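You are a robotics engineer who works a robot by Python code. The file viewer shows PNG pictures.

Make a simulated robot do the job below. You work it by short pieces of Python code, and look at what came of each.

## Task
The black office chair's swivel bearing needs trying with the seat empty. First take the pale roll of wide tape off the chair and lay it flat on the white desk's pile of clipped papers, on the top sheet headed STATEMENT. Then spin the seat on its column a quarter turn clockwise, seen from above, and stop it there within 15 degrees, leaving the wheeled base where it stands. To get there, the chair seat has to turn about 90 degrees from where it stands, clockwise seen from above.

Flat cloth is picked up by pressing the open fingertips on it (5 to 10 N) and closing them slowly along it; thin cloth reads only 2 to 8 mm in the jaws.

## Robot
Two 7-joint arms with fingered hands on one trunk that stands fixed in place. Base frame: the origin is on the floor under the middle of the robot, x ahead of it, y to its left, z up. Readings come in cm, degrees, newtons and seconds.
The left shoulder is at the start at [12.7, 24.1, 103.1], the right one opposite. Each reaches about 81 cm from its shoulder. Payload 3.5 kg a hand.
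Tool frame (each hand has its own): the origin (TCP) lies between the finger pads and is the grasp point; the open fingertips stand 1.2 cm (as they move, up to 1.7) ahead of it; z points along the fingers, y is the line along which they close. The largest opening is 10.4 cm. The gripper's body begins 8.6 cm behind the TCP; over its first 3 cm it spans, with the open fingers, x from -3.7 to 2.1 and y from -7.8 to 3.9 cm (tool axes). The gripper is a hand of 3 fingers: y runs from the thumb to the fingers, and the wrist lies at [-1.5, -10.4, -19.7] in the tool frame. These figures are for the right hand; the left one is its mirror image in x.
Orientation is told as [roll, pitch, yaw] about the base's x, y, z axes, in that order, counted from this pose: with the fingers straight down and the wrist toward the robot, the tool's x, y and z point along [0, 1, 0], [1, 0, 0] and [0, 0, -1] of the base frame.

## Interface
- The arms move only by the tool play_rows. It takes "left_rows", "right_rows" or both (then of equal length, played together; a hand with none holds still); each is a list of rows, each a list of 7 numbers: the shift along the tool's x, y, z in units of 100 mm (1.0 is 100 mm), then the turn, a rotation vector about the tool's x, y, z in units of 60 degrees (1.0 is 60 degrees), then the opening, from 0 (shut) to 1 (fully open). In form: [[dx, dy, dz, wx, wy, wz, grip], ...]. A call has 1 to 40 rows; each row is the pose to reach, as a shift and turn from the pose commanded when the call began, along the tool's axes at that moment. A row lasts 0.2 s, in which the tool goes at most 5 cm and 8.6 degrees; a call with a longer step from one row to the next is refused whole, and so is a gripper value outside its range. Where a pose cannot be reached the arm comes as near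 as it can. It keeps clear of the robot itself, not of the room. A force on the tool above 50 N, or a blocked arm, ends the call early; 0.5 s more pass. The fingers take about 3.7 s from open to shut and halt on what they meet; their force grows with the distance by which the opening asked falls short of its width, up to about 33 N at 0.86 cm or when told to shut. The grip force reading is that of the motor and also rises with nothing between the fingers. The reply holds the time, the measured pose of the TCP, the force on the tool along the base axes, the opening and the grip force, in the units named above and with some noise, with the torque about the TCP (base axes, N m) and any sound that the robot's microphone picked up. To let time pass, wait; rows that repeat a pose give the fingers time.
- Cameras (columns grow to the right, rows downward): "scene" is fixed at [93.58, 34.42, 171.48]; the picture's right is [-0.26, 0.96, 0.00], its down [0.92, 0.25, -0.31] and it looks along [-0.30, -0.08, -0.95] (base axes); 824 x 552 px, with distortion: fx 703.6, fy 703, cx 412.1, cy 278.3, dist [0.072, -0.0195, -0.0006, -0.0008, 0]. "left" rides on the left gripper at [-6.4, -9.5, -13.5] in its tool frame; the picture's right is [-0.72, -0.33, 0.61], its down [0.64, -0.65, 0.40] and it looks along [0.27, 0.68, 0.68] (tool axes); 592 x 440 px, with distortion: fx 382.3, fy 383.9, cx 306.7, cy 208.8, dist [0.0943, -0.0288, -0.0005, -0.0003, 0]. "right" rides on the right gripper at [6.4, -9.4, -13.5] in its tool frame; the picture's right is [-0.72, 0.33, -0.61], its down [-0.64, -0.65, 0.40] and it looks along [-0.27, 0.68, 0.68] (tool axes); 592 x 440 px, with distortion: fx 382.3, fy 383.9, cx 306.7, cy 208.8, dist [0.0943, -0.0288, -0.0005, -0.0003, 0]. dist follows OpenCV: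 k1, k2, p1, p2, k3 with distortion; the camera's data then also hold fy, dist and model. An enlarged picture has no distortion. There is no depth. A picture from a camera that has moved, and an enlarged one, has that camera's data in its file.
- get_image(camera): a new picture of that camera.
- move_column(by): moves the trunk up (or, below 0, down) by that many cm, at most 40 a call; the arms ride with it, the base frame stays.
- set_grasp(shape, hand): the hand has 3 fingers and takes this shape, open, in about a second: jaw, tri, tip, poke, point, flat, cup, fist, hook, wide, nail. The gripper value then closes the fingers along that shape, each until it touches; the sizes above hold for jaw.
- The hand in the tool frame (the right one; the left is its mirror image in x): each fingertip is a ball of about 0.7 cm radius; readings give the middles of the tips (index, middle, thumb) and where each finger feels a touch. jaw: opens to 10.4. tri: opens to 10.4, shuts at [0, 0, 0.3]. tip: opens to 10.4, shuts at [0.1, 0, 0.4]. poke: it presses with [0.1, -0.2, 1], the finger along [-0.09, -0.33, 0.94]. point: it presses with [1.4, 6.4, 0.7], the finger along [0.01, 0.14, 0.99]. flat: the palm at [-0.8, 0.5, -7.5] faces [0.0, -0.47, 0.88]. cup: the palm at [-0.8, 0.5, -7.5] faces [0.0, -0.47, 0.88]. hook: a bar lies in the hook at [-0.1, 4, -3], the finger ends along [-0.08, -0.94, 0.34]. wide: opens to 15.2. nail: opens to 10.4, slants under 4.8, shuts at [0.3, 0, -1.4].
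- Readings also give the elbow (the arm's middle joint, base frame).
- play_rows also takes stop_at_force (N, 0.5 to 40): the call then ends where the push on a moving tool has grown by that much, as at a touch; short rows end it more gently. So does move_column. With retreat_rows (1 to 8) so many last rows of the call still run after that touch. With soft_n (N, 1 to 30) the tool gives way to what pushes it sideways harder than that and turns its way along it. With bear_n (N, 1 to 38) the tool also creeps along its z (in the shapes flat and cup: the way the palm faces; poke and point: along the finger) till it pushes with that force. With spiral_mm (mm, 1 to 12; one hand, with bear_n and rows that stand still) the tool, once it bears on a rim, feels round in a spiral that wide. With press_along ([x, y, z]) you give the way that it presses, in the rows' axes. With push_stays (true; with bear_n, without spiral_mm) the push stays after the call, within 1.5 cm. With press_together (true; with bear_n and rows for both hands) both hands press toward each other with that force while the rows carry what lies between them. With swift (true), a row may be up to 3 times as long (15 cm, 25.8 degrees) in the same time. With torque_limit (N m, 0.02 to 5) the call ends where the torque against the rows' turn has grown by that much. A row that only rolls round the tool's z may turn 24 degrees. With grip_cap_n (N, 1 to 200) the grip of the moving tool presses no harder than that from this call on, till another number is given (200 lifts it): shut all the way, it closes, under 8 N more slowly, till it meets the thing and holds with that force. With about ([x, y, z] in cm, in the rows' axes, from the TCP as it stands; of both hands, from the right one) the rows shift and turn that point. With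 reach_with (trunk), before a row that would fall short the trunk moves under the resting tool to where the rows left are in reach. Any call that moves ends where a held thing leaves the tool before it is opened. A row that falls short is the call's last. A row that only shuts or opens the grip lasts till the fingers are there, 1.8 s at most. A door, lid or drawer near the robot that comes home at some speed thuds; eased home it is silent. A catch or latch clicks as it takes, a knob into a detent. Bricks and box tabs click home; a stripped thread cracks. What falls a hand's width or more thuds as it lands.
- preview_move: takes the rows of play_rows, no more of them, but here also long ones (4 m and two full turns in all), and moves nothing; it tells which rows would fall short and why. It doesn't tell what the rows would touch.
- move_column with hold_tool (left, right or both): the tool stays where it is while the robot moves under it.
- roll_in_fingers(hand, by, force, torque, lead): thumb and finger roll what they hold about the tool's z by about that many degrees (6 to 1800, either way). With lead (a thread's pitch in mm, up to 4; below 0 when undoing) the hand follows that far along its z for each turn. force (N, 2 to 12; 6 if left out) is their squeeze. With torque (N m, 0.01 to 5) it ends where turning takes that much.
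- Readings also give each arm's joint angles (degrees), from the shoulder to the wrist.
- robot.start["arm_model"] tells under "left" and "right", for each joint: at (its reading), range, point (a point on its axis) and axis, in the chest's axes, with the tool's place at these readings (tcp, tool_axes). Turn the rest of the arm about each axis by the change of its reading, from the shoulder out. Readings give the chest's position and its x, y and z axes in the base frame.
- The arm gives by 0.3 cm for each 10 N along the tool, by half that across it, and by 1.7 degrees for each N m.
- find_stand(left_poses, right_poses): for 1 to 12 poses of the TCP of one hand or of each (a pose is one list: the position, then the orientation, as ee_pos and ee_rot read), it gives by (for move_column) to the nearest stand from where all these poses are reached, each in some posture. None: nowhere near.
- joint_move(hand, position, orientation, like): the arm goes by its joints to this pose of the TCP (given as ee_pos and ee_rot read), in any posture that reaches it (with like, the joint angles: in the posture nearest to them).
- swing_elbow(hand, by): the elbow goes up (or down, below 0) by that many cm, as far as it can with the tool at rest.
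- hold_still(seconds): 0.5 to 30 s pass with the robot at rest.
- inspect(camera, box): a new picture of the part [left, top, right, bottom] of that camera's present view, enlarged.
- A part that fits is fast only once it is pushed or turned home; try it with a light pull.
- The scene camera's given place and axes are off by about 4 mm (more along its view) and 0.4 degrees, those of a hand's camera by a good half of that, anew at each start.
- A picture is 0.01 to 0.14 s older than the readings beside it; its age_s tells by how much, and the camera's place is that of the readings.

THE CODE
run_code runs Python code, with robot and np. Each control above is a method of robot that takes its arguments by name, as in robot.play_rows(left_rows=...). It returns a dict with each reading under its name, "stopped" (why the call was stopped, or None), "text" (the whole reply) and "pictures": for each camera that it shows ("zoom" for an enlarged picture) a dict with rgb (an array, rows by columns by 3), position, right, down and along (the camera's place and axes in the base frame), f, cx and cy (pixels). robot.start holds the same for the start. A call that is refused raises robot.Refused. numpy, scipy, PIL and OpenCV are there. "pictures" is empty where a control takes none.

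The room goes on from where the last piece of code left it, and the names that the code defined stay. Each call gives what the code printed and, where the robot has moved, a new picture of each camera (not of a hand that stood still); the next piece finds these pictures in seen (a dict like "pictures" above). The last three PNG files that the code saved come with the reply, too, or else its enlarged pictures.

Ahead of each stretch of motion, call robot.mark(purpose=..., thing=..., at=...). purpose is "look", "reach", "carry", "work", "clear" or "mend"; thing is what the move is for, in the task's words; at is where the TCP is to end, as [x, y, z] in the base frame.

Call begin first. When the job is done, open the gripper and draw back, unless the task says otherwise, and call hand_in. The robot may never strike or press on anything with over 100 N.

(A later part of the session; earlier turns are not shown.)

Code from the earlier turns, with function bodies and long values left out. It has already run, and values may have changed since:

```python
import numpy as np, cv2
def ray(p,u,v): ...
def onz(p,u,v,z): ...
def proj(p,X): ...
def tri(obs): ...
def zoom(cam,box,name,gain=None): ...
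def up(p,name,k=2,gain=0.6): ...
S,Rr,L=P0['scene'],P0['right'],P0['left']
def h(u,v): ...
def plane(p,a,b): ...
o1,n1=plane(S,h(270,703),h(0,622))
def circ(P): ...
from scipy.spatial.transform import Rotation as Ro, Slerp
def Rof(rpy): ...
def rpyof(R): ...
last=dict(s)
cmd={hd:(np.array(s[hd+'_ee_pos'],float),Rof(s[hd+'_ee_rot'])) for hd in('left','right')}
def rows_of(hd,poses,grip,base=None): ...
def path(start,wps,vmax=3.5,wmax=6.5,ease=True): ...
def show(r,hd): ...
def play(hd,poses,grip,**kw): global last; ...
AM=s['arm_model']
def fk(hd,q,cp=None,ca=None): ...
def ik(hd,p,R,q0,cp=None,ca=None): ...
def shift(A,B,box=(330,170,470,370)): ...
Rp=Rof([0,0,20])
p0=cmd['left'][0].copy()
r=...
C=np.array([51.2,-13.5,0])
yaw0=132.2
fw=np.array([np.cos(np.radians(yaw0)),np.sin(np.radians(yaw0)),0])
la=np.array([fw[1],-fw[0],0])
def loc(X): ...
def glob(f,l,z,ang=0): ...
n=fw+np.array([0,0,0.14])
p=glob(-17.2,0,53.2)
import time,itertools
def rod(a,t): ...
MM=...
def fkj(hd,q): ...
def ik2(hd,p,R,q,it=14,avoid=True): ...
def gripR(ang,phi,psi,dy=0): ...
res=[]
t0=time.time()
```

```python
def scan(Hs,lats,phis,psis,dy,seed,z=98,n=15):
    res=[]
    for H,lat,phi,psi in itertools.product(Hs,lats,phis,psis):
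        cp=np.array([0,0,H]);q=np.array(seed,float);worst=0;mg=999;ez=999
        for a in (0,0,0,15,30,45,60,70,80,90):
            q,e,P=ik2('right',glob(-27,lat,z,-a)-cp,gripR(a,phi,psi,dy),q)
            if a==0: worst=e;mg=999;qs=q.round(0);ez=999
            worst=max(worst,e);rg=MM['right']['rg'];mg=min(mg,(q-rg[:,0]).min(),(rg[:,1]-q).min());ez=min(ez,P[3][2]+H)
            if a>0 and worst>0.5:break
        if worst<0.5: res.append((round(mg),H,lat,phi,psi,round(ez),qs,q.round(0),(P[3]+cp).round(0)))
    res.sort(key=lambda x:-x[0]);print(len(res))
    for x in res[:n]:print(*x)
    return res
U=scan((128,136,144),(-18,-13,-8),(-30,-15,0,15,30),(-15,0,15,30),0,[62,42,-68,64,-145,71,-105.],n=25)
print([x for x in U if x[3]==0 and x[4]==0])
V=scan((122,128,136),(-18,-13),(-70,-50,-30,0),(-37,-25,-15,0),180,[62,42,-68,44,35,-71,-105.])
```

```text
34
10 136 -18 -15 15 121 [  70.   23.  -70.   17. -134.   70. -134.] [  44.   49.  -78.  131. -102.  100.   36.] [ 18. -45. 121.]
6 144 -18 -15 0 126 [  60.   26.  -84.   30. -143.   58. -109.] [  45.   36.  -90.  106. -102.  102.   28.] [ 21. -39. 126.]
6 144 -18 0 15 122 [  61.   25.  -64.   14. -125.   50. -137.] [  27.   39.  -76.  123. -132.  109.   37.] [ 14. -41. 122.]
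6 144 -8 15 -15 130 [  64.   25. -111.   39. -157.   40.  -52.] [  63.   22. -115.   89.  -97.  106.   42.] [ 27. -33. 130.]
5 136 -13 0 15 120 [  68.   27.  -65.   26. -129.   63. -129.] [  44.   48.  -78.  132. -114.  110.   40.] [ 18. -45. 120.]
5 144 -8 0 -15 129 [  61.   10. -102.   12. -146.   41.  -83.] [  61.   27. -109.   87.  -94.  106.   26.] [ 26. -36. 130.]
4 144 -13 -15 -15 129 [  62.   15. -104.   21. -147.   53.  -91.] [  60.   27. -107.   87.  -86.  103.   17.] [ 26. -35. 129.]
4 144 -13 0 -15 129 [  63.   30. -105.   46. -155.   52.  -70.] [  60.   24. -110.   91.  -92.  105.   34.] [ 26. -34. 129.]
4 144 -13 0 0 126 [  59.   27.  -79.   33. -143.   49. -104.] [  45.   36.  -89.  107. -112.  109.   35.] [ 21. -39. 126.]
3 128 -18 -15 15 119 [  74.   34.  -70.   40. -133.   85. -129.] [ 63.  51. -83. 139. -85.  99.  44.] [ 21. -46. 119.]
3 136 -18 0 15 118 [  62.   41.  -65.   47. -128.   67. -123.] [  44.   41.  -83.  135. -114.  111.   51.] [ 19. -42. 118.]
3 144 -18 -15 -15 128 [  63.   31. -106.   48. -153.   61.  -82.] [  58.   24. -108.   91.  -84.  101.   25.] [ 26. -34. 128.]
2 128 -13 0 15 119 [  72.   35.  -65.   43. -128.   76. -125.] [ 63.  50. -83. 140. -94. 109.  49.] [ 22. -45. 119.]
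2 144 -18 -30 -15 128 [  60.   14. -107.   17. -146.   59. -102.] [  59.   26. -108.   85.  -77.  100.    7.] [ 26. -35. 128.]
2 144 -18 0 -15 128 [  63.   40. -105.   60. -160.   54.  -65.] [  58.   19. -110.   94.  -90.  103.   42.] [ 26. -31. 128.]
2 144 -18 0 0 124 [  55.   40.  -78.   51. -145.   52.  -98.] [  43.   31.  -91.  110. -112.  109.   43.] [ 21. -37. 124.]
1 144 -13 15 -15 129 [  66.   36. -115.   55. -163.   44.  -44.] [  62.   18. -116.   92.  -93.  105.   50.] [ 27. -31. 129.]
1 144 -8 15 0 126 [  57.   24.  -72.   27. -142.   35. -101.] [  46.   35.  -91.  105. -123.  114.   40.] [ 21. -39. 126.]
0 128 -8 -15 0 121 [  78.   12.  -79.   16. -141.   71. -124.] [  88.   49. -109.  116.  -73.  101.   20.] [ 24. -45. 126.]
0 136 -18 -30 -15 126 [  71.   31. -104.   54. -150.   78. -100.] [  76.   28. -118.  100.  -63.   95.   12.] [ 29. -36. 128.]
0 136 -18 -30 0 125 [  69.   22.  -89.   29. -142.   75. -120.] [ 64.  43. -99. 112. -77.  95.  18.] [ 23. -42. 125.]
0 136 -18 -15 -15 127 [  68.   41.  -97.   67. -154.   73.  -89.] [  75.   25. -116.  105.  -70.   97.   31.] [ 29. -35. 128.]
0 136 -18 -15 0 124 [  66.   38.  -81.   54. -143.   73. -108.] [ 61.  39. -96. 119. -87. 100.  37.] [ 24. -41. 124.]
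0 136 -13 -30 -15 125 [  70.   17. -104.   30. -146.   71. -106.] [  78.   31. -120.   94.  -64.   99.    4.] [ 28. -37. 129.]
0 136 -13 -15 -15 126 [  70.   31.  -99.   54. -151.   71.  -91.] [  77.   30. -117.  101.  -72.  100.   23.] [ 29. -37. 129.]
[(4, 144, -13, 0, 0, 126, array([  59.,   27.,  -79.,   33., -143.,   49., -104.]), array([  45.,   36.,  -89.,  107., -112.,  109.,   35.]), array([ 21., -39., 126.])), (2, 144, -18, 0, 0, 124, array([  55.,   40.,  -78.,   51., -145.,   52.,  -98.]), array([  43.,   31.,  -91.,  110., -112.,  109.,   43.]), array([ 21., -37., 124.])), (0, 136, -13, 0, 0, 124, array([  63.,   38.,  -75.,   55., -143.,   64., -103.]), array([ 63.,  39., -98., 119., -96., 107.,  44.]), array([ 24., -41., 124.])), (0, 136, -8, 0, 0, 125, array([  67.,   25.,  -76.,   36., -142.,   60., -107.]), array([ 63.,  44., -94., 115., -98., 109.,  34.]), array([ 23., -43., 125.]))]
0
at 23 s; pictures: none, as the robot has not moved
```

```python
def backdist(X,ang,top=104):
    l=loc(C+Ro.from_euler('z',ang,degrees=True).apply(np.array(X)-C))
    z=np.clip(l[2],53,top);f0=-17.2-0.14*(z-53.2)
    return np.linalg.norm(l-[np.clip(l[0],f0-8,f0),np.clip(l[1],-22,22),z])
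def armclear(P,cp,ang,top=104):
    pts=[P[1]+(P[3]-P[1])*t for t in np.linspace(0,1,6)]+[P[3]+(P[5]-P[3])*t for t in np.linspace(0,1,6)]
    return min(backdist(x+cp,ang,top) for x in pts),min(np.linalg.norm((x+cp)[:2]) for x in pts[5:])
res=[]
for H,f,phi,psi in itertools.product((126,130,134,138),(-6,-3),(-30,-15,0,15),(0,15,30)):
    cp=np.array([0,0,H]);q=np.array([40,20,-40,60,20,-50,0.]);worst=0;mg=999;bc=999;tc=999;e4=999
    for a in (0,0,0,15,30,45,60,70,80,92):
        q,e,P=ik2('right',glob(f,-27,74.5,-a)-cp,gripR(a,phi,psi,90),q)
        if a==0: worst=e;mg=bc=tc=999;qs=q.round(0)
        b_,t_=armclear(P,cp,a);bc=min(bc,b_);tc=min(tc,t_)
        worst=max(worst,e);rg=MM['right']['rg'];mg=min(mg,(q-rg[:,0]).min(),(rg[:,1]-q).min())
        if a>0 and worst>0.5:break
    if worst<0.5: res.append((round(mg),H,f,phi,psi,'back',round(bc,1),'trunk',round(tc,1),qs,q.round(0),(P[3]+cp).round(0)))
res.sort(key=lambda x:-min(x[0]/2,x[6]-6,x[8]-16))
for x in res[:25]:print(*x)
print(gripR(0,30,0,90)[:,2]@fw,gripR(0,0,30,90)[:,2]@la)
```

```text
3 138 -3 0 30 back 6.8 trunk 18.6 [ 19.  32. -46.  57.  48. -51. -29.] [ 21. -20. -38.  31. -10. -61.  97.] [ 14. -12. 113.]
2 134 -6 -15 30 back 5.3 trunk 18.8 [ 15.  38. -46.  76.  27. -54. -10.] [ 23. -21. -37.  36.  -8. -83.  93.] [ 15. -11. 110.]
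16 134 -6 15 30 back 4.4 trunk 16.9 [ 32.  29. -43.  35.  69. -65. -53.] [ -2.  -7. -37.  75. -14. -63.  91.] [  3. -19. 104.]
9 138 -6 0 30 back 4.3 trunk 18.2 [ 24.  30. -45.  48.  53. -50. -37.] [ 13. -14. -39.  48. -11. -67.  95.] [ 11. -15. 110.]
13 134 -3 15 30 back 4.2 trunk 17.2 [ 26.  33. -43.  50.  67. -65. -44.] [  4. -10. -37.  68. -13. -62.  93.] [  6. -17. 105.]
10 138 -3 15 30 back 4.2 trunk 17.2 [ 32.  23. -43.  25.  70. -58. -59.] [  7. -13. -35.  53. -15. -52.  95.] [  8. -16. 109.]
3 126 -3 0 15 back 6.4 trunk 14.2 [  6.  54. -36.  95.  58. -50. -21.] [  8. -20. -43.  72. -31. -93.  95.] [  8. -12.  99.]
19 130 -6 15 30 back 4.1 trunk 17.2 [ 28.  37. -41.  53.  68. -70. -43.] [ -2.  -4. -40.  86. -12. -72.  92.] [  3. -20. 100.]
0 130 -3 -15 30 back 4.0 trunk 18.8 [ 11.  43. -45.  91.  24. -63.  -3.] [ 28. -23. -38.  38.  -5. -89.  93.] [ 17. -11. 107.]
15 130 -3 15 30 back 4.0 trunk 17.6 [ 23.  39. -41.  64.  66. -70. -36.] [  3.  -8. -40.  79. -12. -71.  93.] [  6. -18. 101.]
2 130 -3 0 15 back 7.4 trunk 13.7 [  8.  49. -39.  86.  58. -45. -25.] [  8. -21. -39.  61. -33. -84.  97.] [  8. -11. 103.]
21 126 -6 15 30 back 3.5 trunk 17.9 [ 27.  42. -39.  65.  68. -75. -37.] [ -1.  -2. -43.  95. -10. -81.  93.] [  4. -21.  96.]
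17 126 -3 15 30 back 3.4 trunk 18.3 [ 22.  43. -39.  74.  67. -75. -31.] [  4.  -6. -42.  88. -10. -80.  94.] [  6. -19.  96.]
12 134 -6 0 30 back 3.4 trunk 18.0 [ 21.  37. -44.  63.  51. -57. -30.] [  9. -11. -40.  63. -10. -78.  93.] [  9. -16. 106.]
0 134 -3 0 15 back 7.6 trunk 13.3 [ 10.  45. -42.  75.  60. -40. -32.] [ 12. -23. -37.  47. -34. -74. 102.] [ 10. -11. 108.]
7 134 -3 0 30 back 3.3 trunk 18.4 [ 17.  38. -44.  71.  47. -58. -23.] [ 16. -16. -40.  52.  -9. -75.  95.] [ 12. -14. 107.]
6 126 -6 0 15 back 8.2 trunk 13.2 [ 10.  53. -36.  88.  63. -50. -27.] [  2. -17. -43.  80. -33. -94.  92.] [  5. -14.  98.]
0 138 -6 0 15 back 9.0 trunk 13.1 [ 17.  38. -45.  54.  73. -36. -51.] [  9. -23. -32.  41. -40. -66. 104.] [  9. -11. 112.]
5 130 -6 -15 30 back 3.0 trunk 18.4 [ 14.  43. -44.  86.  28. -61.  -8.] [ 19. -18. -39.  54.  -8. -95.  92.] [ 13. -13. 104.]
14 130 -6 0 30 back 3.0 trunk 18.3 [ 20.  42. -42.  74.  51. -63. -25.] [  8.  -9. -42.  74.  -8. -87.  93.] [  8. -17. 101.]
5 130 -6 0 15 back 8.5 trunk 12.9 [ 12.  49. -39.  79.  64. -46. -33.] [  2. -18. -40.  71. -35. -85.  95.] [  5. -13. 102.]
3 134 -6 0 15 back 8.6 trunk 12.9 [ 14.  44. -42.  68.  66. -41. -40.] [  4. -20. -36.  59. -38. -76.  98.] [  6. -12. 107.]
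6 126 -6 -15 30 back 2.9 trunk 18.4 [ 14.  47. -42.  95.  30. -67.  -6.] [  17.  -17.  -40.   65.   -8. -104.   91.] [ 13. -13. 100.]
2 126 -3 -15 30 back 2.6 trunk 19.2 [ 11.  47. -43. 100.  27. -69.  -2.] [  24.  -21.  -39.   53.   -6. -100.   92.] [ 15. -12. 102.]
10 130 -3 0 30 back 2.6 trunk 18.8 [ 16.  42. -42.  81.  47. -64. -19.] [ 14. -13. -42.  65.  -7. -85.  94.] [ 11. -15. 102.]
0.5 -0.5
at 23 s; pictures: none, as the robot has not moved
```

```python
robot.mark(purpose='reach',thing="black office chair's backrest",at=[60,-42,99])
r=robot.move_column(by=36);last=r;print(r['text'])
for hd in cmd: cmd[hd]=(np.array(r[hd+'_ee_pos'],float),Rof(r[hd+'_ee_rot']))
```

```text
time_s: 27.9
left_ee_pos: [57.94, 51.11, 132.83]
left_ee_rot: [-0.3, 0.2, 13.7]
left_force: [-0.2, -0.1, -0.3]
left_torque: [-0.02, 0.02, -0.03]
left_opening: 14.44
left_finger_force: 0.0
left_shape: wide
left_fingertips: [[-0.57, 7.77, -1.09], [1.13, 8.0, -1.01], [0.0, -7.95, -1.11]]
left_joint angles: [78.4, 45.9, -26.1, 58.8, 43.0, -90.8, 4.8]
left_elbow: [25.0, 45.06, 137.39]
right_ee_pos: [57.11, -6.81, 139.51]
right_ee_rot: [0.0, 0.1, 0.1]
right_force: [-0.8, 0.7, 0.1]
right_torque: [0.01, 0.01, 0.02]
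right_opening: 10.38
right_finger_force: 0.0
right_shape: jaw
right_fingertips: [[0.64, 5.85, 0.28], [-1.06, 5.91, 0.36], [-0.02, -5.96, 0.18]]
right_joint angles: [90.3, 5.3, -44.1, 71.3, 38.1, -107.5, 41.0]
right_elbow: [32.91, -24.81, 141.26]
trunk travel left (down, up): [-49.1, 26.3]
chest position: [0.95, -0.0, 139.88]
chest axes: [[0.9997, 0.0, -0.0247], [0.0, 1.0, 0.0], [0.0247, 0.0, 0.9997]]
at 28 s; pictures: scene, right, left
```

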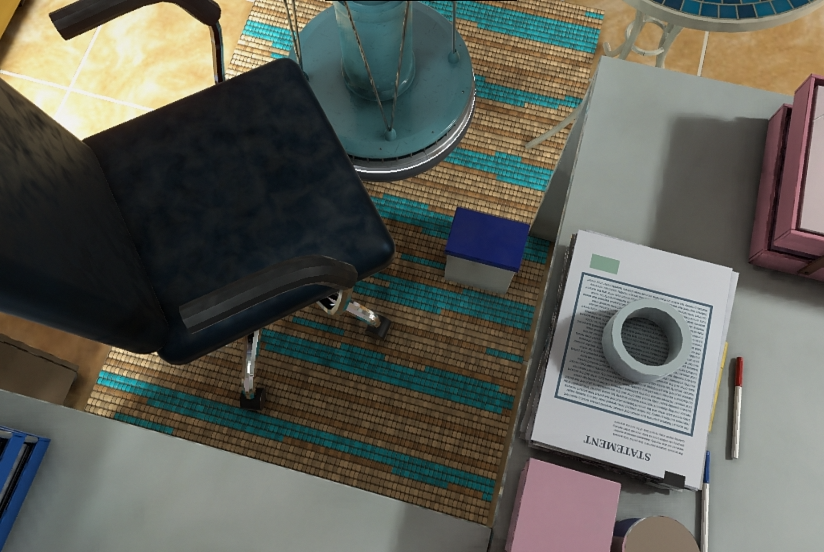

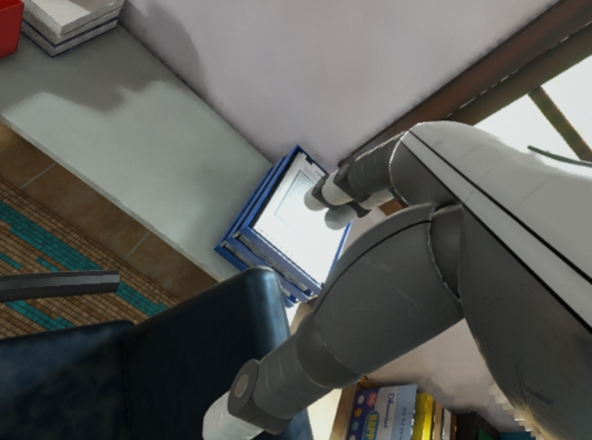

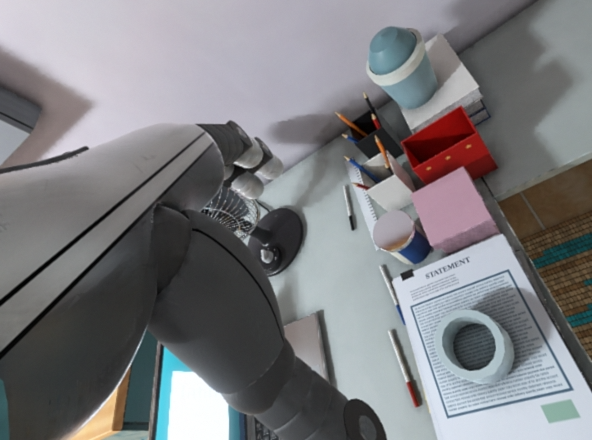

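```python
P5=dict(seen);R5=P5['right']
zc=zoom('right',[90,230,370,440],'zc.png',0.65)
for q in [(140,324),(180,303),(220,283),(245,269),(258,266),(272,267),(280,277)]:
    o,d=ray(R5,*q);t=((o1-o)@n1)/(d@n1);print(q,loc(o+t*d))
for z in (98,100,102,104):
    print(z,[loc(onz(R5,*q,z)) for q in [(282,285),(291,335),(306,410),(312,439)]])
print(loc(tri([(S,*h(368,640)),(Rr,*h(410,395)),(R5,119,280)])[0]))
```

```text
zc.png (444, 592, 3) {'position': array([ 47.62,  -0.36, 153.05]), 'right': array([ 0.33, -0.72,  0.61]), 'down': array([-0.65, -0.64, -0.4 ]), 'along': array([ 0.68, -0.27, -0.68]), 'f': 825.5, 'cx': 455.6, 'cy': -41.0, 'age_s': 0.042}
(140, 324) [-21.2   21.33  52.06]
(180, 303) [-23.45  21.52  70.76]
(220, 283) [-25.37  21.54  85.56]
(245, 269) [-26.23  21.74  93.79]
(258, 266) [-27.08  21.3   96.79]
(272, 267) [-28.38  20.33  99.03]
(280, 277) [-30.14  18.56  98.4 ]
98 [array([-30.5 ,  17.18,  98.  ]), array([-30.09,   8.59,  98.  ]), array([-29.89,  -2.76,  98.  ]), array([-29.86,  -6.73,  98.  ])]
100 [array([-28.95,  16.78, 100.  ]), array([-28.56,   8.51, 100.  ]), array([-28.36,  -2.44, 100.  ]), array([-28.33,  -6.26, 100.  ])]
102 [array([-27.4 ,  16.38, 102.  ]), array([-27.02,   8.42, 102.  ]), array([-26.83,  -2.11, 102.  ]), array([-26.81,  -5.79, 102.  ])]
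104 [array([-25.85,  15.98, 104.  ]), array([-25.49,   8.33, 104.  ]), array([-25.31,  -1.79, 104.  ]), array([-25.28,  -5.32, 104.  ])]
[-10.24  26.65  76.12]
at 28 s; pictures: zc.png
```

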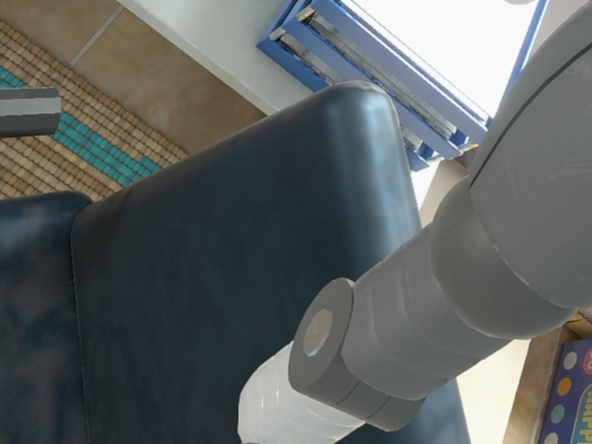

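```python
for lat,phi,psi in [(-13,0,0),(-13,30,15),(-13,45,15),(-8,45,15),(-8,30,0),(-3,50,0),(-8,60,10),(-13,30,25)]:
    Rq=gripR(0,phi,psi)
    ps=path(cmd['right'],[(glob(-26.7,lat,106),Rq),(glob(-26.7,lat,96.3),Rq)],vmax=5,wmax=8,ease=False);k=len(ps)
    ps+=[(glob(-26.7,lat,96.3,-a),gripR(a,phi,psi)) for a in range(5,91,5)]
    print((lat,phi,psi),k,len(ps),robot.preview_move(right_rows=rows_of('right',ps,1))['text'].split('\n')[0])
cpn=np.array(last['chest position']);can=np.array(last['chest axes'])
def scan2(dHs,lats,phis,psis,seed,z=96.3,n=20):
    res=[]
    for dH,lat,phi,psi in itertools.product(dHs,lats,phis,psis):
        cp=cpn+[0,0,dH];q=np.array(seed,float);worst=0;Q=[]
        for a in (0,0,0,15,30,45,60,70,80,90):
            q,e,P=ik2('right',can@(glob(-26.7,lat,z,-a)-cp),can@gripR(a,phi,psi),q)
            if a==0: worst=e;Q=[]
            Q.append(q);worst=max(worst,e)
            if a>0 and worst>0.5:break
        Q=np.array(Q);rg=MM['right']['rg'];mg=min((Q-rg[:,0]).min(),(rg[:,1]-Q).min())
        if worst<0.5: res.append((round(mg),dH,lat,phi,psi,Q[0].round(0),Q.min(0).round(0),Q.max(0).round(0)))
    res.sort(key=lambda x:-x[0])
    for x in res[:n]:print(*x)
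    return res
U=scan2((0,),(-17,-15,-13,-10),(-20,-15,-10,-5,0),(-10,-5,0,5,10),[62,42,-68,64,-145,71,-105.],n=30)
```

```text
(-13, 0, 0) 12 30 right hand would fall short: row 25, 26, 27, 28, 29, 30 (row 25: joint 6, 7 at its end (1 is at the shoulder); short by 0.3 cm and 1.0 degrees; another posture of the arm reaches the last pose; with reach_with the robot looks for a place from which the rows are in reach)
(-13, 30, 15) 12 30 right hand would fall short: row 30 (row 30: the arm would meet the robot's body; short by 0.5 cm and 1.0 degrees; another posture of the arm reaches the last pose; with reach_with the robot looks for a place from which the rows are in reach)
(-13, 45, 15) 12 30 right hand would fall short: row 29, 30 (row 29: the arm would meet the robot's body; short by 1.5 cm and 3.0 degrees; the last pose is in reach with the trunk moved by 10.0 cm; with reach_with the robot looks for a place from which the rows are in reach)
(-8, 45, 15) 12 30 every row is in reach
(-8, 30, 0) 12 30 right hand would fall short: row 29, 30 (row 29: the arm would meet the robot's body; short by 1.4 cm and 3.0 degrees; another posture of the arm reaches the last pose; with reach_with the robot looks for a place from which the rows are in reach)
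(-3, 50, 0) 11 29 every row is in reach
(-8, 60, 10) 12 30 every row is in reach
(-13, 30, 25) 12 30 right hand would fall short: row 12 (row 12: the arm is stretched; short by 0.7 cm and 0.0 degrees; another posture of the arm reaches the last pose; with reach_with the robot looks for a place from which the rows are in reach)
9 0 -17 -15 10 [  65.   22.  -71.   20. -139.   63. -126.] [  37.   22.  -77.   20. -139.   63. -126.] [  65.   58.  -68.  119. -109.  106.   29.]
8 0 -17 -10 10 [  62.   30.  -70.   34. -138.   64. -120.] [  35.   30.  -78.   34. -139.   64. -120.] [  62.   60.  -67.  122. -113.  107.   34.]
8 0 -15 -10 10 [  65.   22.  -70.   20. -138.   60. -125.] [  36.   22.  -77.   20. -140.   60. -125.] [  65.   57.  -66.  120. -112.  107.   30.]
7 0 -13 -5 10 [  65.   21.  -68.   19. -136.   57. -125.] [  36.   21.  -76.   19. -140.   57. -125.] [  65.   57.  -65.  120. -117.  108.   31.]
6 0 -17 -20 5 [  65.   21.  -80.   22. -141.   65. -120.] [  46.   21.  -85.   22. -141.   65. -120.] [ 65.  54. -77. 113. -99. 109.  25.]
6 0 -17 -15 5 [  63.   29.  -78.   36. -141.   66. -114.] [  44.   29.  -85.   36. -141.   66. -114.] [  63.   56.  -76.  116. -103.  109.   30.]
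6 0 -15 -15 5 [  65.   21.  -77.   23. -140.   62. -119.] [  45.   21.  -84.   23. -141.   62. -119.] [  65.   54.  -75.  114. -103.  109.   26.]
6 0 -15 -10 5 [  63.   28.  -76.   36. -141.   63. -113.] [  43.   28.  -84.   36. -142.   63. -113.] [  63.   56.  -74.  116. -107.  109.   32.]
6 0 -15 -5 10 [  62.   30.  -68.   34. -137.   61. -119.] [  34.   30.  -77.   34. -140.   61. -119.] [  62.   59.  -66.  122. -117.  109.   34.]
6 0 -13 -10 5 [  65.   21.  -75.   23. -140.   59. -118.] [  44.   21.  -83.   23. -142.   59. -118.] [  65.   54.  -74.  114. -107.  109.   28.]
5 0 -17 -10 5 [  61.   34.  -76.   44. -141.   64. -111.] [  41.   34.  -85.   44. -142.   64. -111.] [  61.   58.  -74.  118. -107.  110.   35.]
5 0 -17 -5 10 [  59.   35.  -68.   42. -137.   62. -117.] [  33.   35.  -79.   42. -139.   62. -117.] [  59.   62.  -66.  124. -118.  110.   38.]
5 0 -13 -5 5 [  62.   28.  -73.   36. -141.   59. -112.] [  42.   28.  -83.   36. -143.   59. -112.] [  62.   55.  -73.  116. -111.  110.   33.]
4 0 -17 -20 0 [  64.   27.  -86.   36. -143.   67. -110.] [  51.   27.  -91.   36. -143.   67. -110.] [ 64.  52. -85. 109. -94. 111.  25.]
4 0 -17 -15 0 [  63.   32.  -84.   45. -144.   66. -106.] [  49.   32.  -91.   45. -144.   66. -106.] [ 63.  54. -83. 112. -98. 111.  31.]
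4 0 -17 -10 0 [  62.   36.  -82.   51. -145.   64. -102.] [  47.   36.  -92.   51. -145.   64. -102.] [  62.   56.  -82.  115. -101.  111.   36.]
4 0 -17 -5 5 [  59.   38.  -73.   50. -141.   62. -108.] [  38.   38.  -85.   50. -143.   62. -108.] [  59.   60.  -73.  120. -111.  111.   40.]
4 0 -15 -20 0 [  65.   18.  -85.   22. -142.   63. -114.] [  52.   18.  -91.   22. -142.   63. -114.] [ 65.  50. -84. 107. -94. 111.  21.]
4 0 -15 -15 0 [  64.   26.  -84.   36. -143.   64. -108.] [  50.   26.  -91.   36. -143.   64. -108.] [ 64.  51. -83. 109. -98. 111.  27.]
4 0 -15 -10 0 [  63.   32.  -82.   44. -144.   63. -104.] [  48.   32.  -91.   44. -144.   63. -104.] [  63.   54.  -82.  112. -101.  111.   32.]
4 0 -15 -5 5 [  61.   33.  -74.   44. -141.   61. -110.] [  40.   33.  -84.   44. -143.   61. -110.] [  61.   58.  -73.  118. -111.  111.   36.]
4 0 -13 -15 0 [  65.   18.  -83.   22. -142.   60. -113.] [  51.   18.  -90.   22. -142.   60. -113.] [ 65.  50. -83. 107. -98. 111.  23.]
4 0 -13 -10 0 [  64.   26.  -82.   36. -143.   61. -106.] [  50.   26.  -90.   36. -144.   61. -106.] [  64.   51.  -82.  110. -101.  111.   29.]
4 0 -13 0 10 [  61.   29.  -67.   33. -136.   57. -119.] [  34.   29.  -77.   33. -141.   57. -119.] [  61.   59.  -65.  121. -121.  111.   35.]
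4 0 -10 -10 -5 [  66.   18.  -88.   25. -144.   57. -103.] [  56.   18.  -96.   25. -144.   57. -103.] [ 66.  46. -88. 102. -96. 111.  23.]
4 0 -10 -5 0 [  65.   21.  -80.   28. -142.   55. -107.] [  50.   21.  -89.   28. -144.   55. -107.] [  65.   50.  -80.  108. -105.  111.   28.]
4 0 -10 0 5 [  63.   23.  -71.   28. -140.   54. -114.] [  42.   23.  -81.   28. -144.   54. -114.] [  63.   54.  -71.  114. -115.  111.   32.]
3 0 -15 -15 -5 [  65.   29.  -90.   44. -146.   65. -100.] [  55.   29.  -97.   44. -146.   65. -100.] [ 65.  49. -90. 106. -92. 112.  27.]
3 0 -15 -10 -5 [  64.   33.  -89.   50. -147.   63.  -95.] [  53.   33.  -98.   50. -147.   63.  -95.] [ 64.  51. -89. 108. -95. 112.  33.]
3 0 -15 -5 0 [  61.   36.  -80.   50. -145.   60. -101.] [  46.   36.  -91.   50. -146.   60. -101.] [  61.   56.  -80.  114. -105.  112.   38.]
at 28 s; pictures: scene
```

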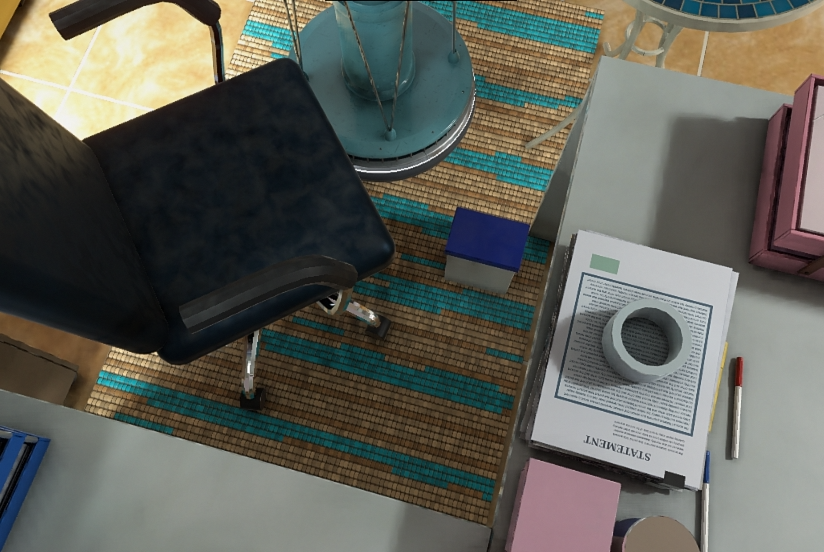

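```python
def gripR2(ang,phi,psi):  # lean with the backrest first, then slant within its plane
    return Rof([0,0,yaw0-180-ang])@Ro.from_euler('XY',[psi,phi],degrees=True).as_matrix()
for lat,phi,psi in itertools.product((-11,-8,-5),(30,38,45),(8,14,20)):
    Rq=gripR2(0,phi,psi)
    ps=path(cmd['right'],[(glob(-26.7,lat,106),Rq),(glob(-26.7,lat,96.3),Rq)],vmax=5,wmax=8,ease=False);k=len(ps)
    ps+=[(glob(-26.7,lat,96.3,-a),gripR2(a,phi,psi)) for a in range(5,96,5)]
    print((lat,phi,psi),k,len(ps),robot.preview_move(right_rows=rows_of('right',ps,1))['text'].split('\n')[0].replace('right hand would fall short','')[:120])
```

```text
(-11, 30, 8) 12 31 : row 30, 31 (row 30: the arm would meet the robot's body; short by 2.7 cm and 5.0 degrees; another posture of the arm r
(-11, 30, 14) 12 31 : row 30, 31 (row 30: the arm would meet the robot's body; short by 0.6 cm and 1.0 degrees; another posture of the arm r
(-11, 30, 20) 12 31 : row 31 (row 31: the arm would meet the robot's body; short by 0.7 cm and 1.0 degrees; another posture of the arm reach
(-11, 38, 8) 12 31 : row 30, 31 (row 30: the arm would meet the robot's body; short by 1.5 cm and 3.0 degrees; another posture of the arm r
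(-11, 38, 14) 12 31 : row 31 (row 31: the arm would meet the robot's body; short by 2.3 cm and 5.0 degrees; another posture of the arm reach
(-11, 38, 20) 12 31 : row 31 (row 31: the arm would meet the robot's body; short by 2.3 cm and 5.0 degrees; another posture of the arm reach
(-11, 45, 8) 12 31 : row 30, 31 (row 30: the arm would meet the robot's body; short by 1.6 cm and 3.0 degrees; another posture of the arm r
(-11, 45, 14) 12 31 : row 30, 31 (row 30: the arm would meet the robot's body; short by 0.8 cm and 2.0 degrees; another posture of the arm r
(-11, 45, 20) 12 31 : row 30, 31 (row 30: the arm would meet the robot's body; short by 1.4 cm and 3.0 degrees; another posture of the arm r
(-8, 30, 8) 12 31 : row 30, 31 (row 30: the arm would meet the robot's body; short by 1.8 cm and 4.0 degrees; another posture of the arm r
(-8, 30, 14) 12 31 : row 31 (row 31: the arm would meet the robot's body; short by 2.3 cm and 5.0 degrees; another posture of the arm reach
(-8, 30, 20) 12 31 every row is in reach
(-8, 38, 8) 12 31 : row 30, 31 (row 30: the arm would meet the robot's body; short by 2.1 cm and 4.0 degrees; another posture of the arm r
(-8, 38, 14) 12 31 : row 31 (row 31: the arm would meet the robot's body; short by 2.2 cm and 4.0 degrees; another posture of the arm reach
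(-8, 38, 20) 12 31 : row 31 (row 31: the arm would meet the robot's body; short by 0.8 cm and 2.0 degrees; another posture of the arm reach
(-8, 45, 8) 12 31 : row 31 (row 31: the arm would meet the robot's body; short by 2.5 cm and 5.0 degrees; another posture of the arm reach
(-8, 45, 14) 12 31 : row 31 (row 31: the arm would meet the robot's body; short by 2.0 cm and 4.0 degrees; another posture of the arm reach
(-8, 45, 20) 12 31 : row 30, 31 (row 30: the arm would meet the robot's body; short by 0.8 cm and 2.0 degrees; another posture of the arm r
(-5, 30, 8) 12 31 : row 30, 31 (row 30: the arm would meet the robot's body; short by 0.9 cm and 2.0 degrees; another posture of the arm r
(-5, 30, 14) 12 31 : row 31 (row 31: the arm would meet the robot's body; short by 1.5 cm and 3.0 degrees; another posture of the arm reach
(-5, 30, 20) 12 31 : row 12 (row 12: the arm is stretched; short by 2.4 cm and 0.0 degrees; another posture of the arm reaches the last pos
(-5, 38, 8) 12 31 : row 31 (row 31: the arm would meet the robot's body; short by 2.1 cm and 4.0 degrees; another posture of the arm reach
(-5, 38, 14) 12 31 : row 31 (row 31: the arm would meet the robot's body; short by 1.1 cm and 2.0 degrees; another posture of the arm reach
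(-5, 38, 20) 12 31 : row 12 (row 12: the arm is stretched; short by 0.7 cm and 0.0 degrees; another posture of the arm reaches the last pos
(-5, 45, 8) 12 31 : row 30, 31 (row 30: the arm would meet the robot's body; short by 1.2 cm and 3.0 degrees; another posture of the arm r
(-5, 45, 14) 12 31 : row 31 (row 31: the arm would meet the robot's body; short by 2.1 cm and 4.0 degrees; another posture of the arm reach
(-5, 45, 20) 12 31 : row 31 (row 31: the arm would meet the robot's body; short by 2.0 cm and 4.0 degrees; another posture of the arm reach
at 28 s; pictures: scene
```

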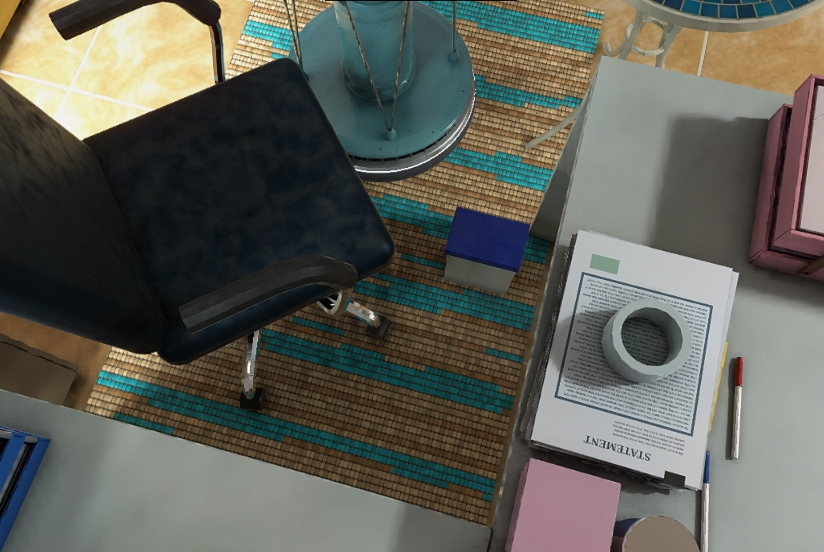

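```python
def gripR3(ang,phi=30,psi=16,dy=4): return gripR2(ang-dy,phi,psi)
for lat,phi,psi,dy in [(-9,30,16,4),(-9,30,14,5),(-9,25,16,5),(-10,30,18,4)]:
    G=lambda a:gripR3(a,phi,psi,dy)
    ps=path(cmd['right'],[(glob(-26.7,lat,106),G(0)),(glob(-26.7,lat,96),G(0))],vmax=5,wmax=8,ease=False);k=len(ps)
    ps+=[(glob(-26.7,lat,96,-a),G(a)) for a in np.linspace(0,93,18)[1:]];k2=len(ps)
    ps+=path(ps[-1],[(glob(-26.7,lat,104,-93),G(93)),((40,-30,116),Rof([0,0,-90]))],vmax=5,wmax=8,ease=False)
    print((lat,phi,psi,dy),k,k2,len(ps),robot.preview_move(right_rows=rows_of('right',ps[:40],1))['text'].split('\n')[0][:200])
    q=np.array(last['right_joint angles']);out=[]
    for i,(pp,R) in enumerate(ps):
        q,e,P=ik2('right',can@(pp-cpn),can@R,q)
        if k-1<=i<k2 and (i-k+1)%4==1: out.append((round(armclear(P@can,cpn,(i-k+1)*93/17,100.5)[0],1),q.round(0),(P[3]@can+cpn).round(0)))
    if psi==16 and phi==30:
        for o in out:print('   ',*o)
```

```text
(-9, 30, 16, 4) 12 29 39 right hand would fall short: row 30, 31, 32, 33, 34, 35, 36, 37, 38, 39 (row 30: the arm would meet the robot's body; short by 4.5 cm and 0.0 degrees; another posture of the arm reaches the last pose;
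    14.2 [ 40.  35. -31.  50.  45. -46.  61.] [ 21. -40. 121.]
    14.2 [ 13.  47. -23.  89.  23. -60. 108.] [ 10. -45. 119.]
    14.2 [ -6.  44. -18. 113.   5. -81. 138.] [  3. -44. 117.]
    13.7 [ -15.   25.  -19.  125.  -17. -103.  151.] [ -2. -36. 112.]
    13.3 [ -21.  -10.  -19.  121.  -52. -106.  153.] [ -6. -18. 112.]
(-9, 30, 14, 5) 12 29 38 right hand would fall short: row 30, 31, 32, 33, 34, 35, 36, 37, 38 (row 30: the arm would meet the robot's body; short by 5.5 cm and 0.0 degrees; another posture of the arm reaches the last pose; wit
(-9, 25, 16, 5) 12 29 38 right hand would fall short: row 30, 31, 32, 33, 34, 35, 36, 37, 38 (row 30: the arm would meet the robot's body; short by 5.3 cm and 0.0 degrees; another posture of the arm reaches the last pose; wit
(-10, 30, 18, 4) 12 29 39 right hand would fall short: row 30, 31, 32, 33, 34, 35, 36, 37, 38, 39 (row 30: the arm would meet the robot's body; short by 3.9 cm and 0.0 degrees; another posture of the arm reaches the last pose;
at 28 s; pictures: scene
```

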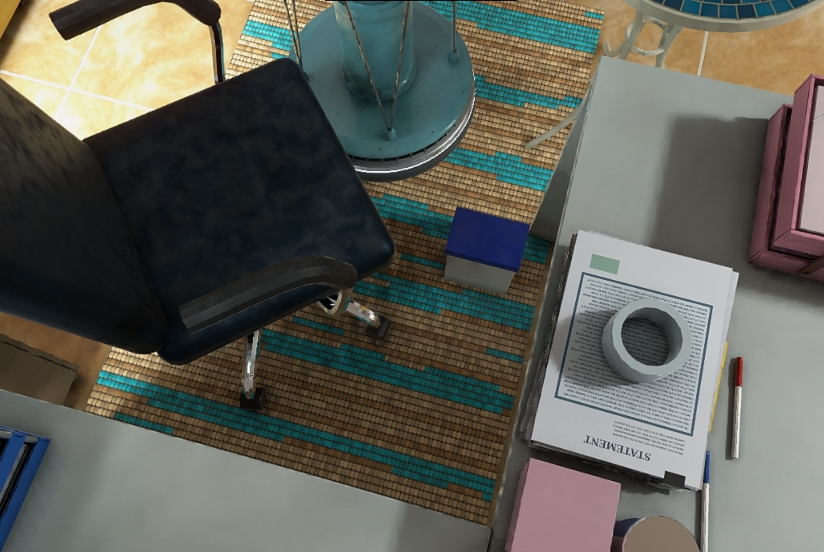

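```python
LAT=-9
pre=glob(-26.7,LAT-2,107)
a=path(cmd['right'],[(pre,gripR3(0))],vmax=3.8,wmax=6)
pv=robot.preview_move(right_rows=rows_of('right',a,0.9))['text'];print(len(a),pv)
if 'every row' in pv:
    robot.mark(purpose='reach',thing="black office chair's backrest",at=[float(round(x,1)) for x in glob(-26.7,LAT,96.3)])
    robot.set_grasp(shape='wide',hand='right')
    r=play('right',a,1.0);show(r,'right')
```

```text
15 every row is in reach
right fingertips at the last pose, as now bent (base frame): [[65.5, -44.1, 105.5], [64.4, -45.0, 104.5], [57.0, -36.7, 108.5]]
t 32.4 stopped None
  right_ee_pos [60.96, -40.93, 107.2]
  right_ee_rot [30.1, 16.0, -43.8]
  right_force [0.0, 0.3, -0.4]
  right_torque [-0.02, 0.01, -0.01]
  right_opening 15.19
  right_finger_force 0.1
  right_shape wide
  right_fingertips [[0.58, 8.24, -1.39], [-1.16, 8.32, -1.25], [-0.04, -8.36, -1.55]]
  right_joint angles [46.1, 40.6, -27.0, 61.3, 49.1, -62.3, 56.8]
  right_elbow [21.17, -42.45, 124.62]
  trunk travel left (down, up) [-49.1, 26.3]
  chest position [0.81, -0.05, 139.69]
at 32 s; pictures: scene, right
```

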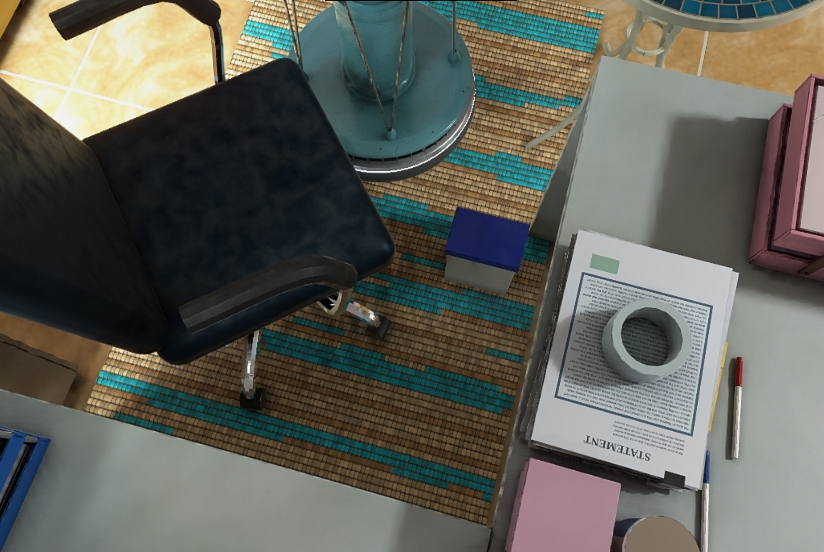

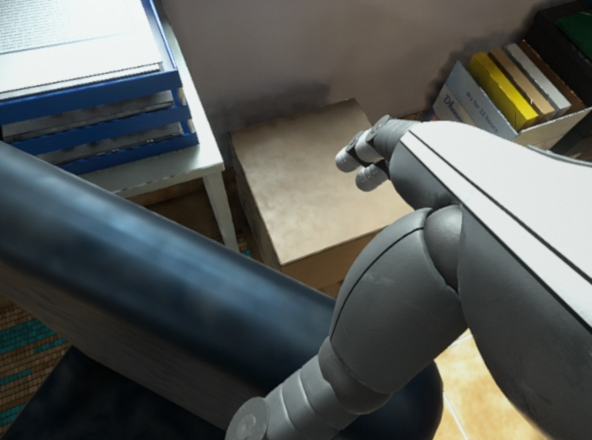

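```python
P6=dict(seen);R6=P6['right'];up(R6,'r6.png',2,0.55)
print('cam',loc(R6['position']),loc(R5['position']))
for z in (98,99,100,101,102):
    print(z,[loc(onz(R6,*q,z))[:2] for q in [(2,141),(115,193),(240,252),(332,298)]],loc(onz(R5,306,410,z))[:2])
for z in (97,98): print('near end',loc(onz(R6,443,400,z)))
for z in (30,40,50): print('box',z,onz(R6,279,265,z),onz(R6,231,132,z),onz(S,*h(155,742),z))
```

```text
cam [-22.03 -12.61 124.08] [ 12.14   6.17 153.05]
98 [array([-29.83,  14.48]), array([-29.89,   4.72]), array([-29.91,  -5.73]), array([-29.82, -13.  ])] [-29.89  -2.76]
99 [array([-29.53,  13.45]), array([-29.59,   4.05]), array([-29.6 ,  -5.99]), array([-29.52, -12.99])] [-29.12  -2.6 ]
100 [array([-29.24,  12.41]), array([-29.29,   3.39]), array([-29.3 ,  -6.26]), array([-29.22, -12.97])] [-28.36  -2.44]
101 [array([-28.94,  11.37]), array([-28.99,   2.72]), array([-29.  ,  -6.52]), array([-28.92, -12.96])] [-27.6   -2.28]
102 [array([-28.64,  10.33]), array([-28.68,   2.06]), array([-28.7 ,  -6.79]), array([-28.62, -12.94])] [-26.83  -2.11]
near end [-27.4 -21.9  97. ]
near end [-27.2  -21.56  98.  ]
box 30 [ 87.22 -50.79  30.  ] [131.93 -52.2   30.  ] [ 85.44 -37.08  30.  ]
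box 40 [ 83.97 -49.46  40.  ] [123.92 -50.72  40.  ] [ 86.02 -32.03  40.  ]
box 50 [ 80.72 -48.14  50.  ] [115.92 -49.24  50.  ] [ 86.59 -26.97  50.  ]
at 32 s; pictures: r6.png
```

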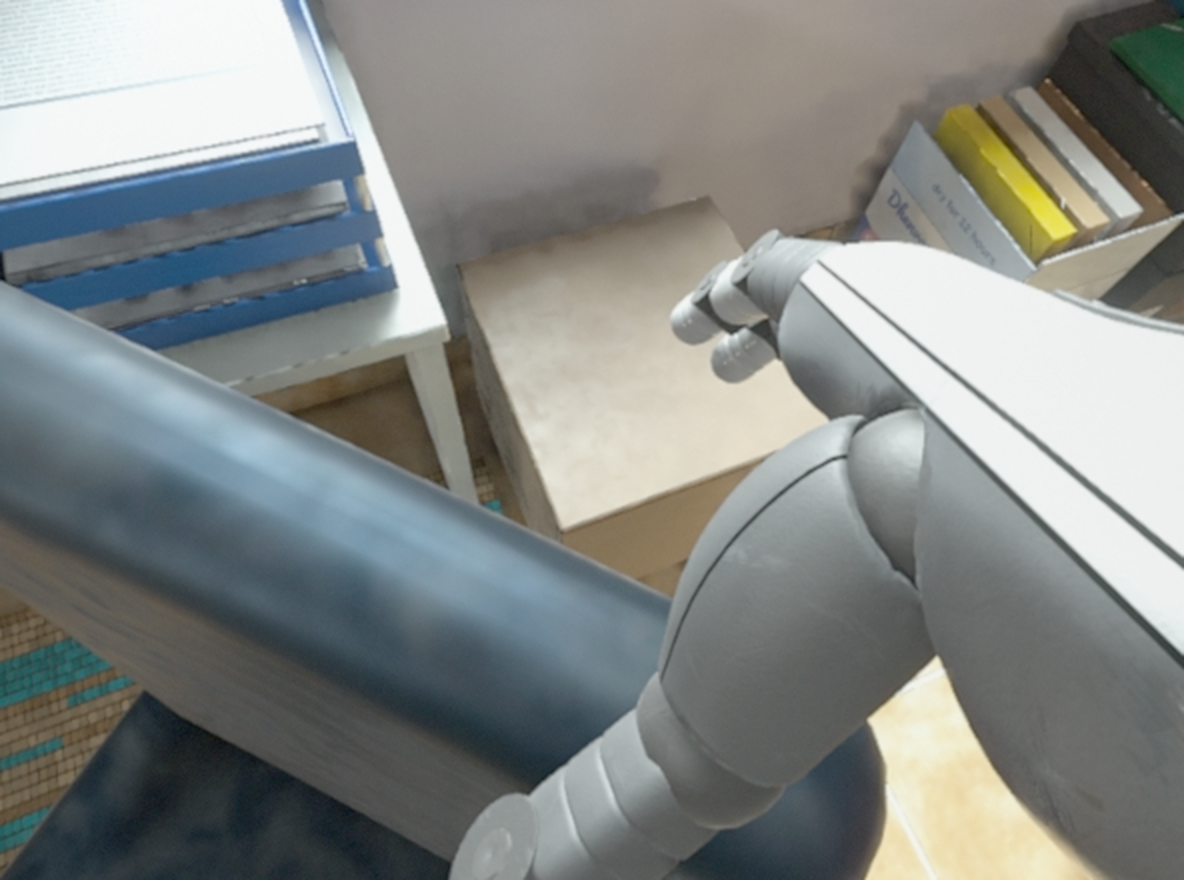

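```python
print('front',[loc(onz(R6,*h(*q),97.2)) for q in [(540,790),(250,645),(5,522)]])
gp=glob(-27.0,LAT,95.9)
a=path(cmd['right'],[(gp,gripR3(0))],vmax=2.0)
gs=list(np.linspace(1,0.72,len(a)))
pv=robot.preview_move(right_rows=rows_of('right',a,gs))['text'];print(len(a),pv)
if 'every row' in pv:
    r=play('right',a,gs);show(r,'right')
    if not r['stopped'] and np.linalg.norm(r['right_force'])<4:
        r=play('right',[cmd['right']]*3,0.2,grip_cap_n=20);show(r,'right')
```

```text
front [array([-22.86, -11.87,  97.2 ]), array([-22.65,  -1.35,  97.2 ]), array([-22.65,   8.19,  97.2 ])]
8 every row is in reach
right fingertips at the last pose, as now bent (base frame): [[68.6, -45.5, 95.1], [67.5, -46.4, 94.2], [56.7, -34.8, 99.4]]
t 34.5 stopped None
  right_ee_pos [62.69, -39.65, 97.21]
  right_ee_rot [30.4, 16.8, -43.7]
  right_force [-4.4, 0.6, 20.7]
  right_torque [0.39, 0.68, 0.07]
  right_opening 11.97
  right_finger_force 4.8
  right_shape wide
  right_fingertips [[0.6, 5.9, 0.09], [-1.11, 6.25, 0.09], [0.64, -6.77, -0.36]]
  right_touch [None, None, [0.13, -5.3, -3.38]]
  right_joint angles [52.5, 26.9, -27.2, 27.5, 51.3, -44.5, 38.8]
  right_elbow [25.91, -36.44, 124.07]
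  trunk travel left (down, up) [-49.1, 26.3]
  chest position [0.68, 0.16, 139.68]
at 35 s; pictures: scene, right
```

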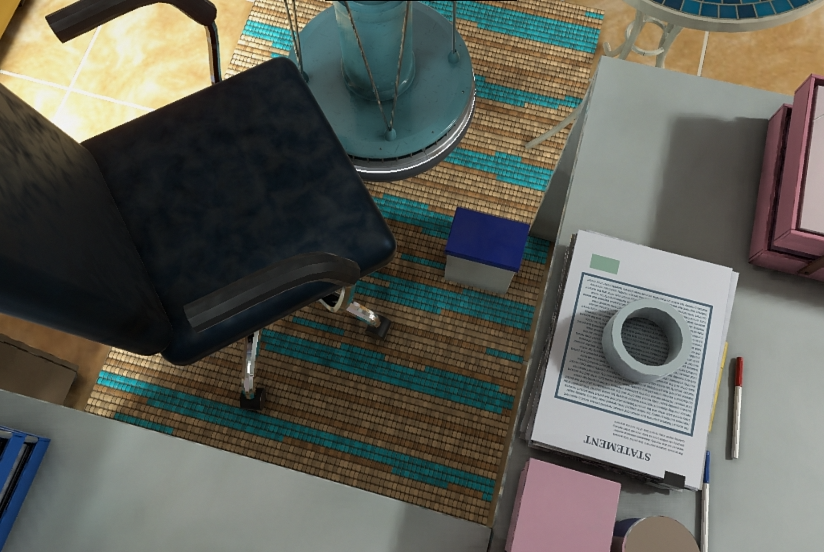

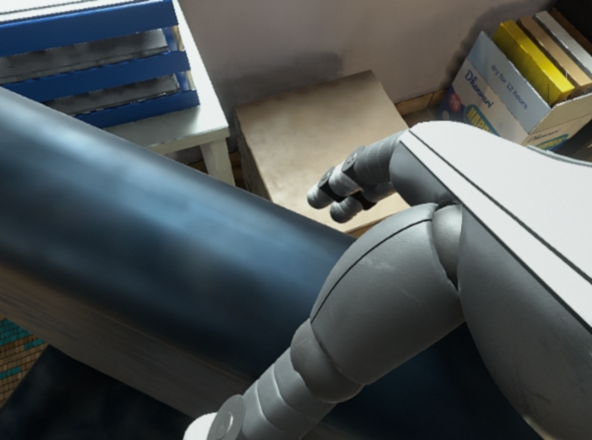

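```python
P7=dict(seen);R7=P7['right'];up(R7,'r7.png',2,0.55)
pm=np.array(last['right_ee_pos']);Rm=Rof(last['right_ee_rot'])
print('tcp',loc(pm),'cmd',loc(cmd['right'][0]))
print('touch',loc(pm+Rm@np.array(last['right_touch'][2])))
print('tips',[loc(pm+Rm@np.array(t)) for t in last['right_fingertips']])
F=np.array(last['right_force']);T=np.array(last['right_torque'])
print('F local',F@fw,F@la,F[2],'torque if at thumb',np.cross(Rm@np.array(last['right_touch'][2])/100,F),T)
print('cam',loc(R7['position']))
for z in (97,98,99,100,101):
    print(z,[loc(onz(R7,*q,z))[:2] for q in [(2,87),(120,137),(235,186),(352,237)]],[loc(onz(R7,*q,z))[:2] for q in [(2,262),(245,375)]])
```

```text
tcp [-27.09  -9.05  97.21] cmd [-27.   -9.   95.9]
touch [-23.   -10.95 101.6 ]
tips [array([-32.75,  -8.08,  95.72]), array([-32.94,  -9.55,  94.79]), array([-20.78,  -9.14,  99.77])]
F local 3.4000533507932067 -2.856507870067907 20.7 torque if at thumb [0.34 0.67 0.05] [0.39 0.68 0.07]
cam [-22.44 -10.58 114.11]
97 [array([-30.03,   9.74]), array([-30.22,   2.68]), array([-30.39,  -4.01]), array([-30.5 , -10.47])] [array([-22.6 ,   2.73]), array([-22.97,  -8.81])]
98 [array([-29.59,   8.56]), array([-29.77,   1.91]), array([-29.92,  -4.39]), array([-30.03, -10.47])] [array([-22.59,   1.96]), array([-22.94,  -8.91])]
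99 [array([-29.15,   7.37]), array([-29.31,   1.13]), array([-29.46,  -4.78]), array([-29.56, -10.48])] [array([-22.58,   1.18]), array([-22.91,  -9.01])]
100 [array([-28.7 ,   6.18]), array([-28.86,   0.36]), array([-29.  ,  -5.16]), array([-29.09, -10.49])] [array([-22.57,   0.4 ]), array([-22.88,  -9.12])]
101 [array([-28.26,   4.99]), array([-28.4 ,  -0.42]), array([-28.53,  -5.54]), array([-28.61, -10.49])] [array([-22.56,  -0.38]), array([-22.84,  -9.22])]
at 35 s; pictures: r7.png
```

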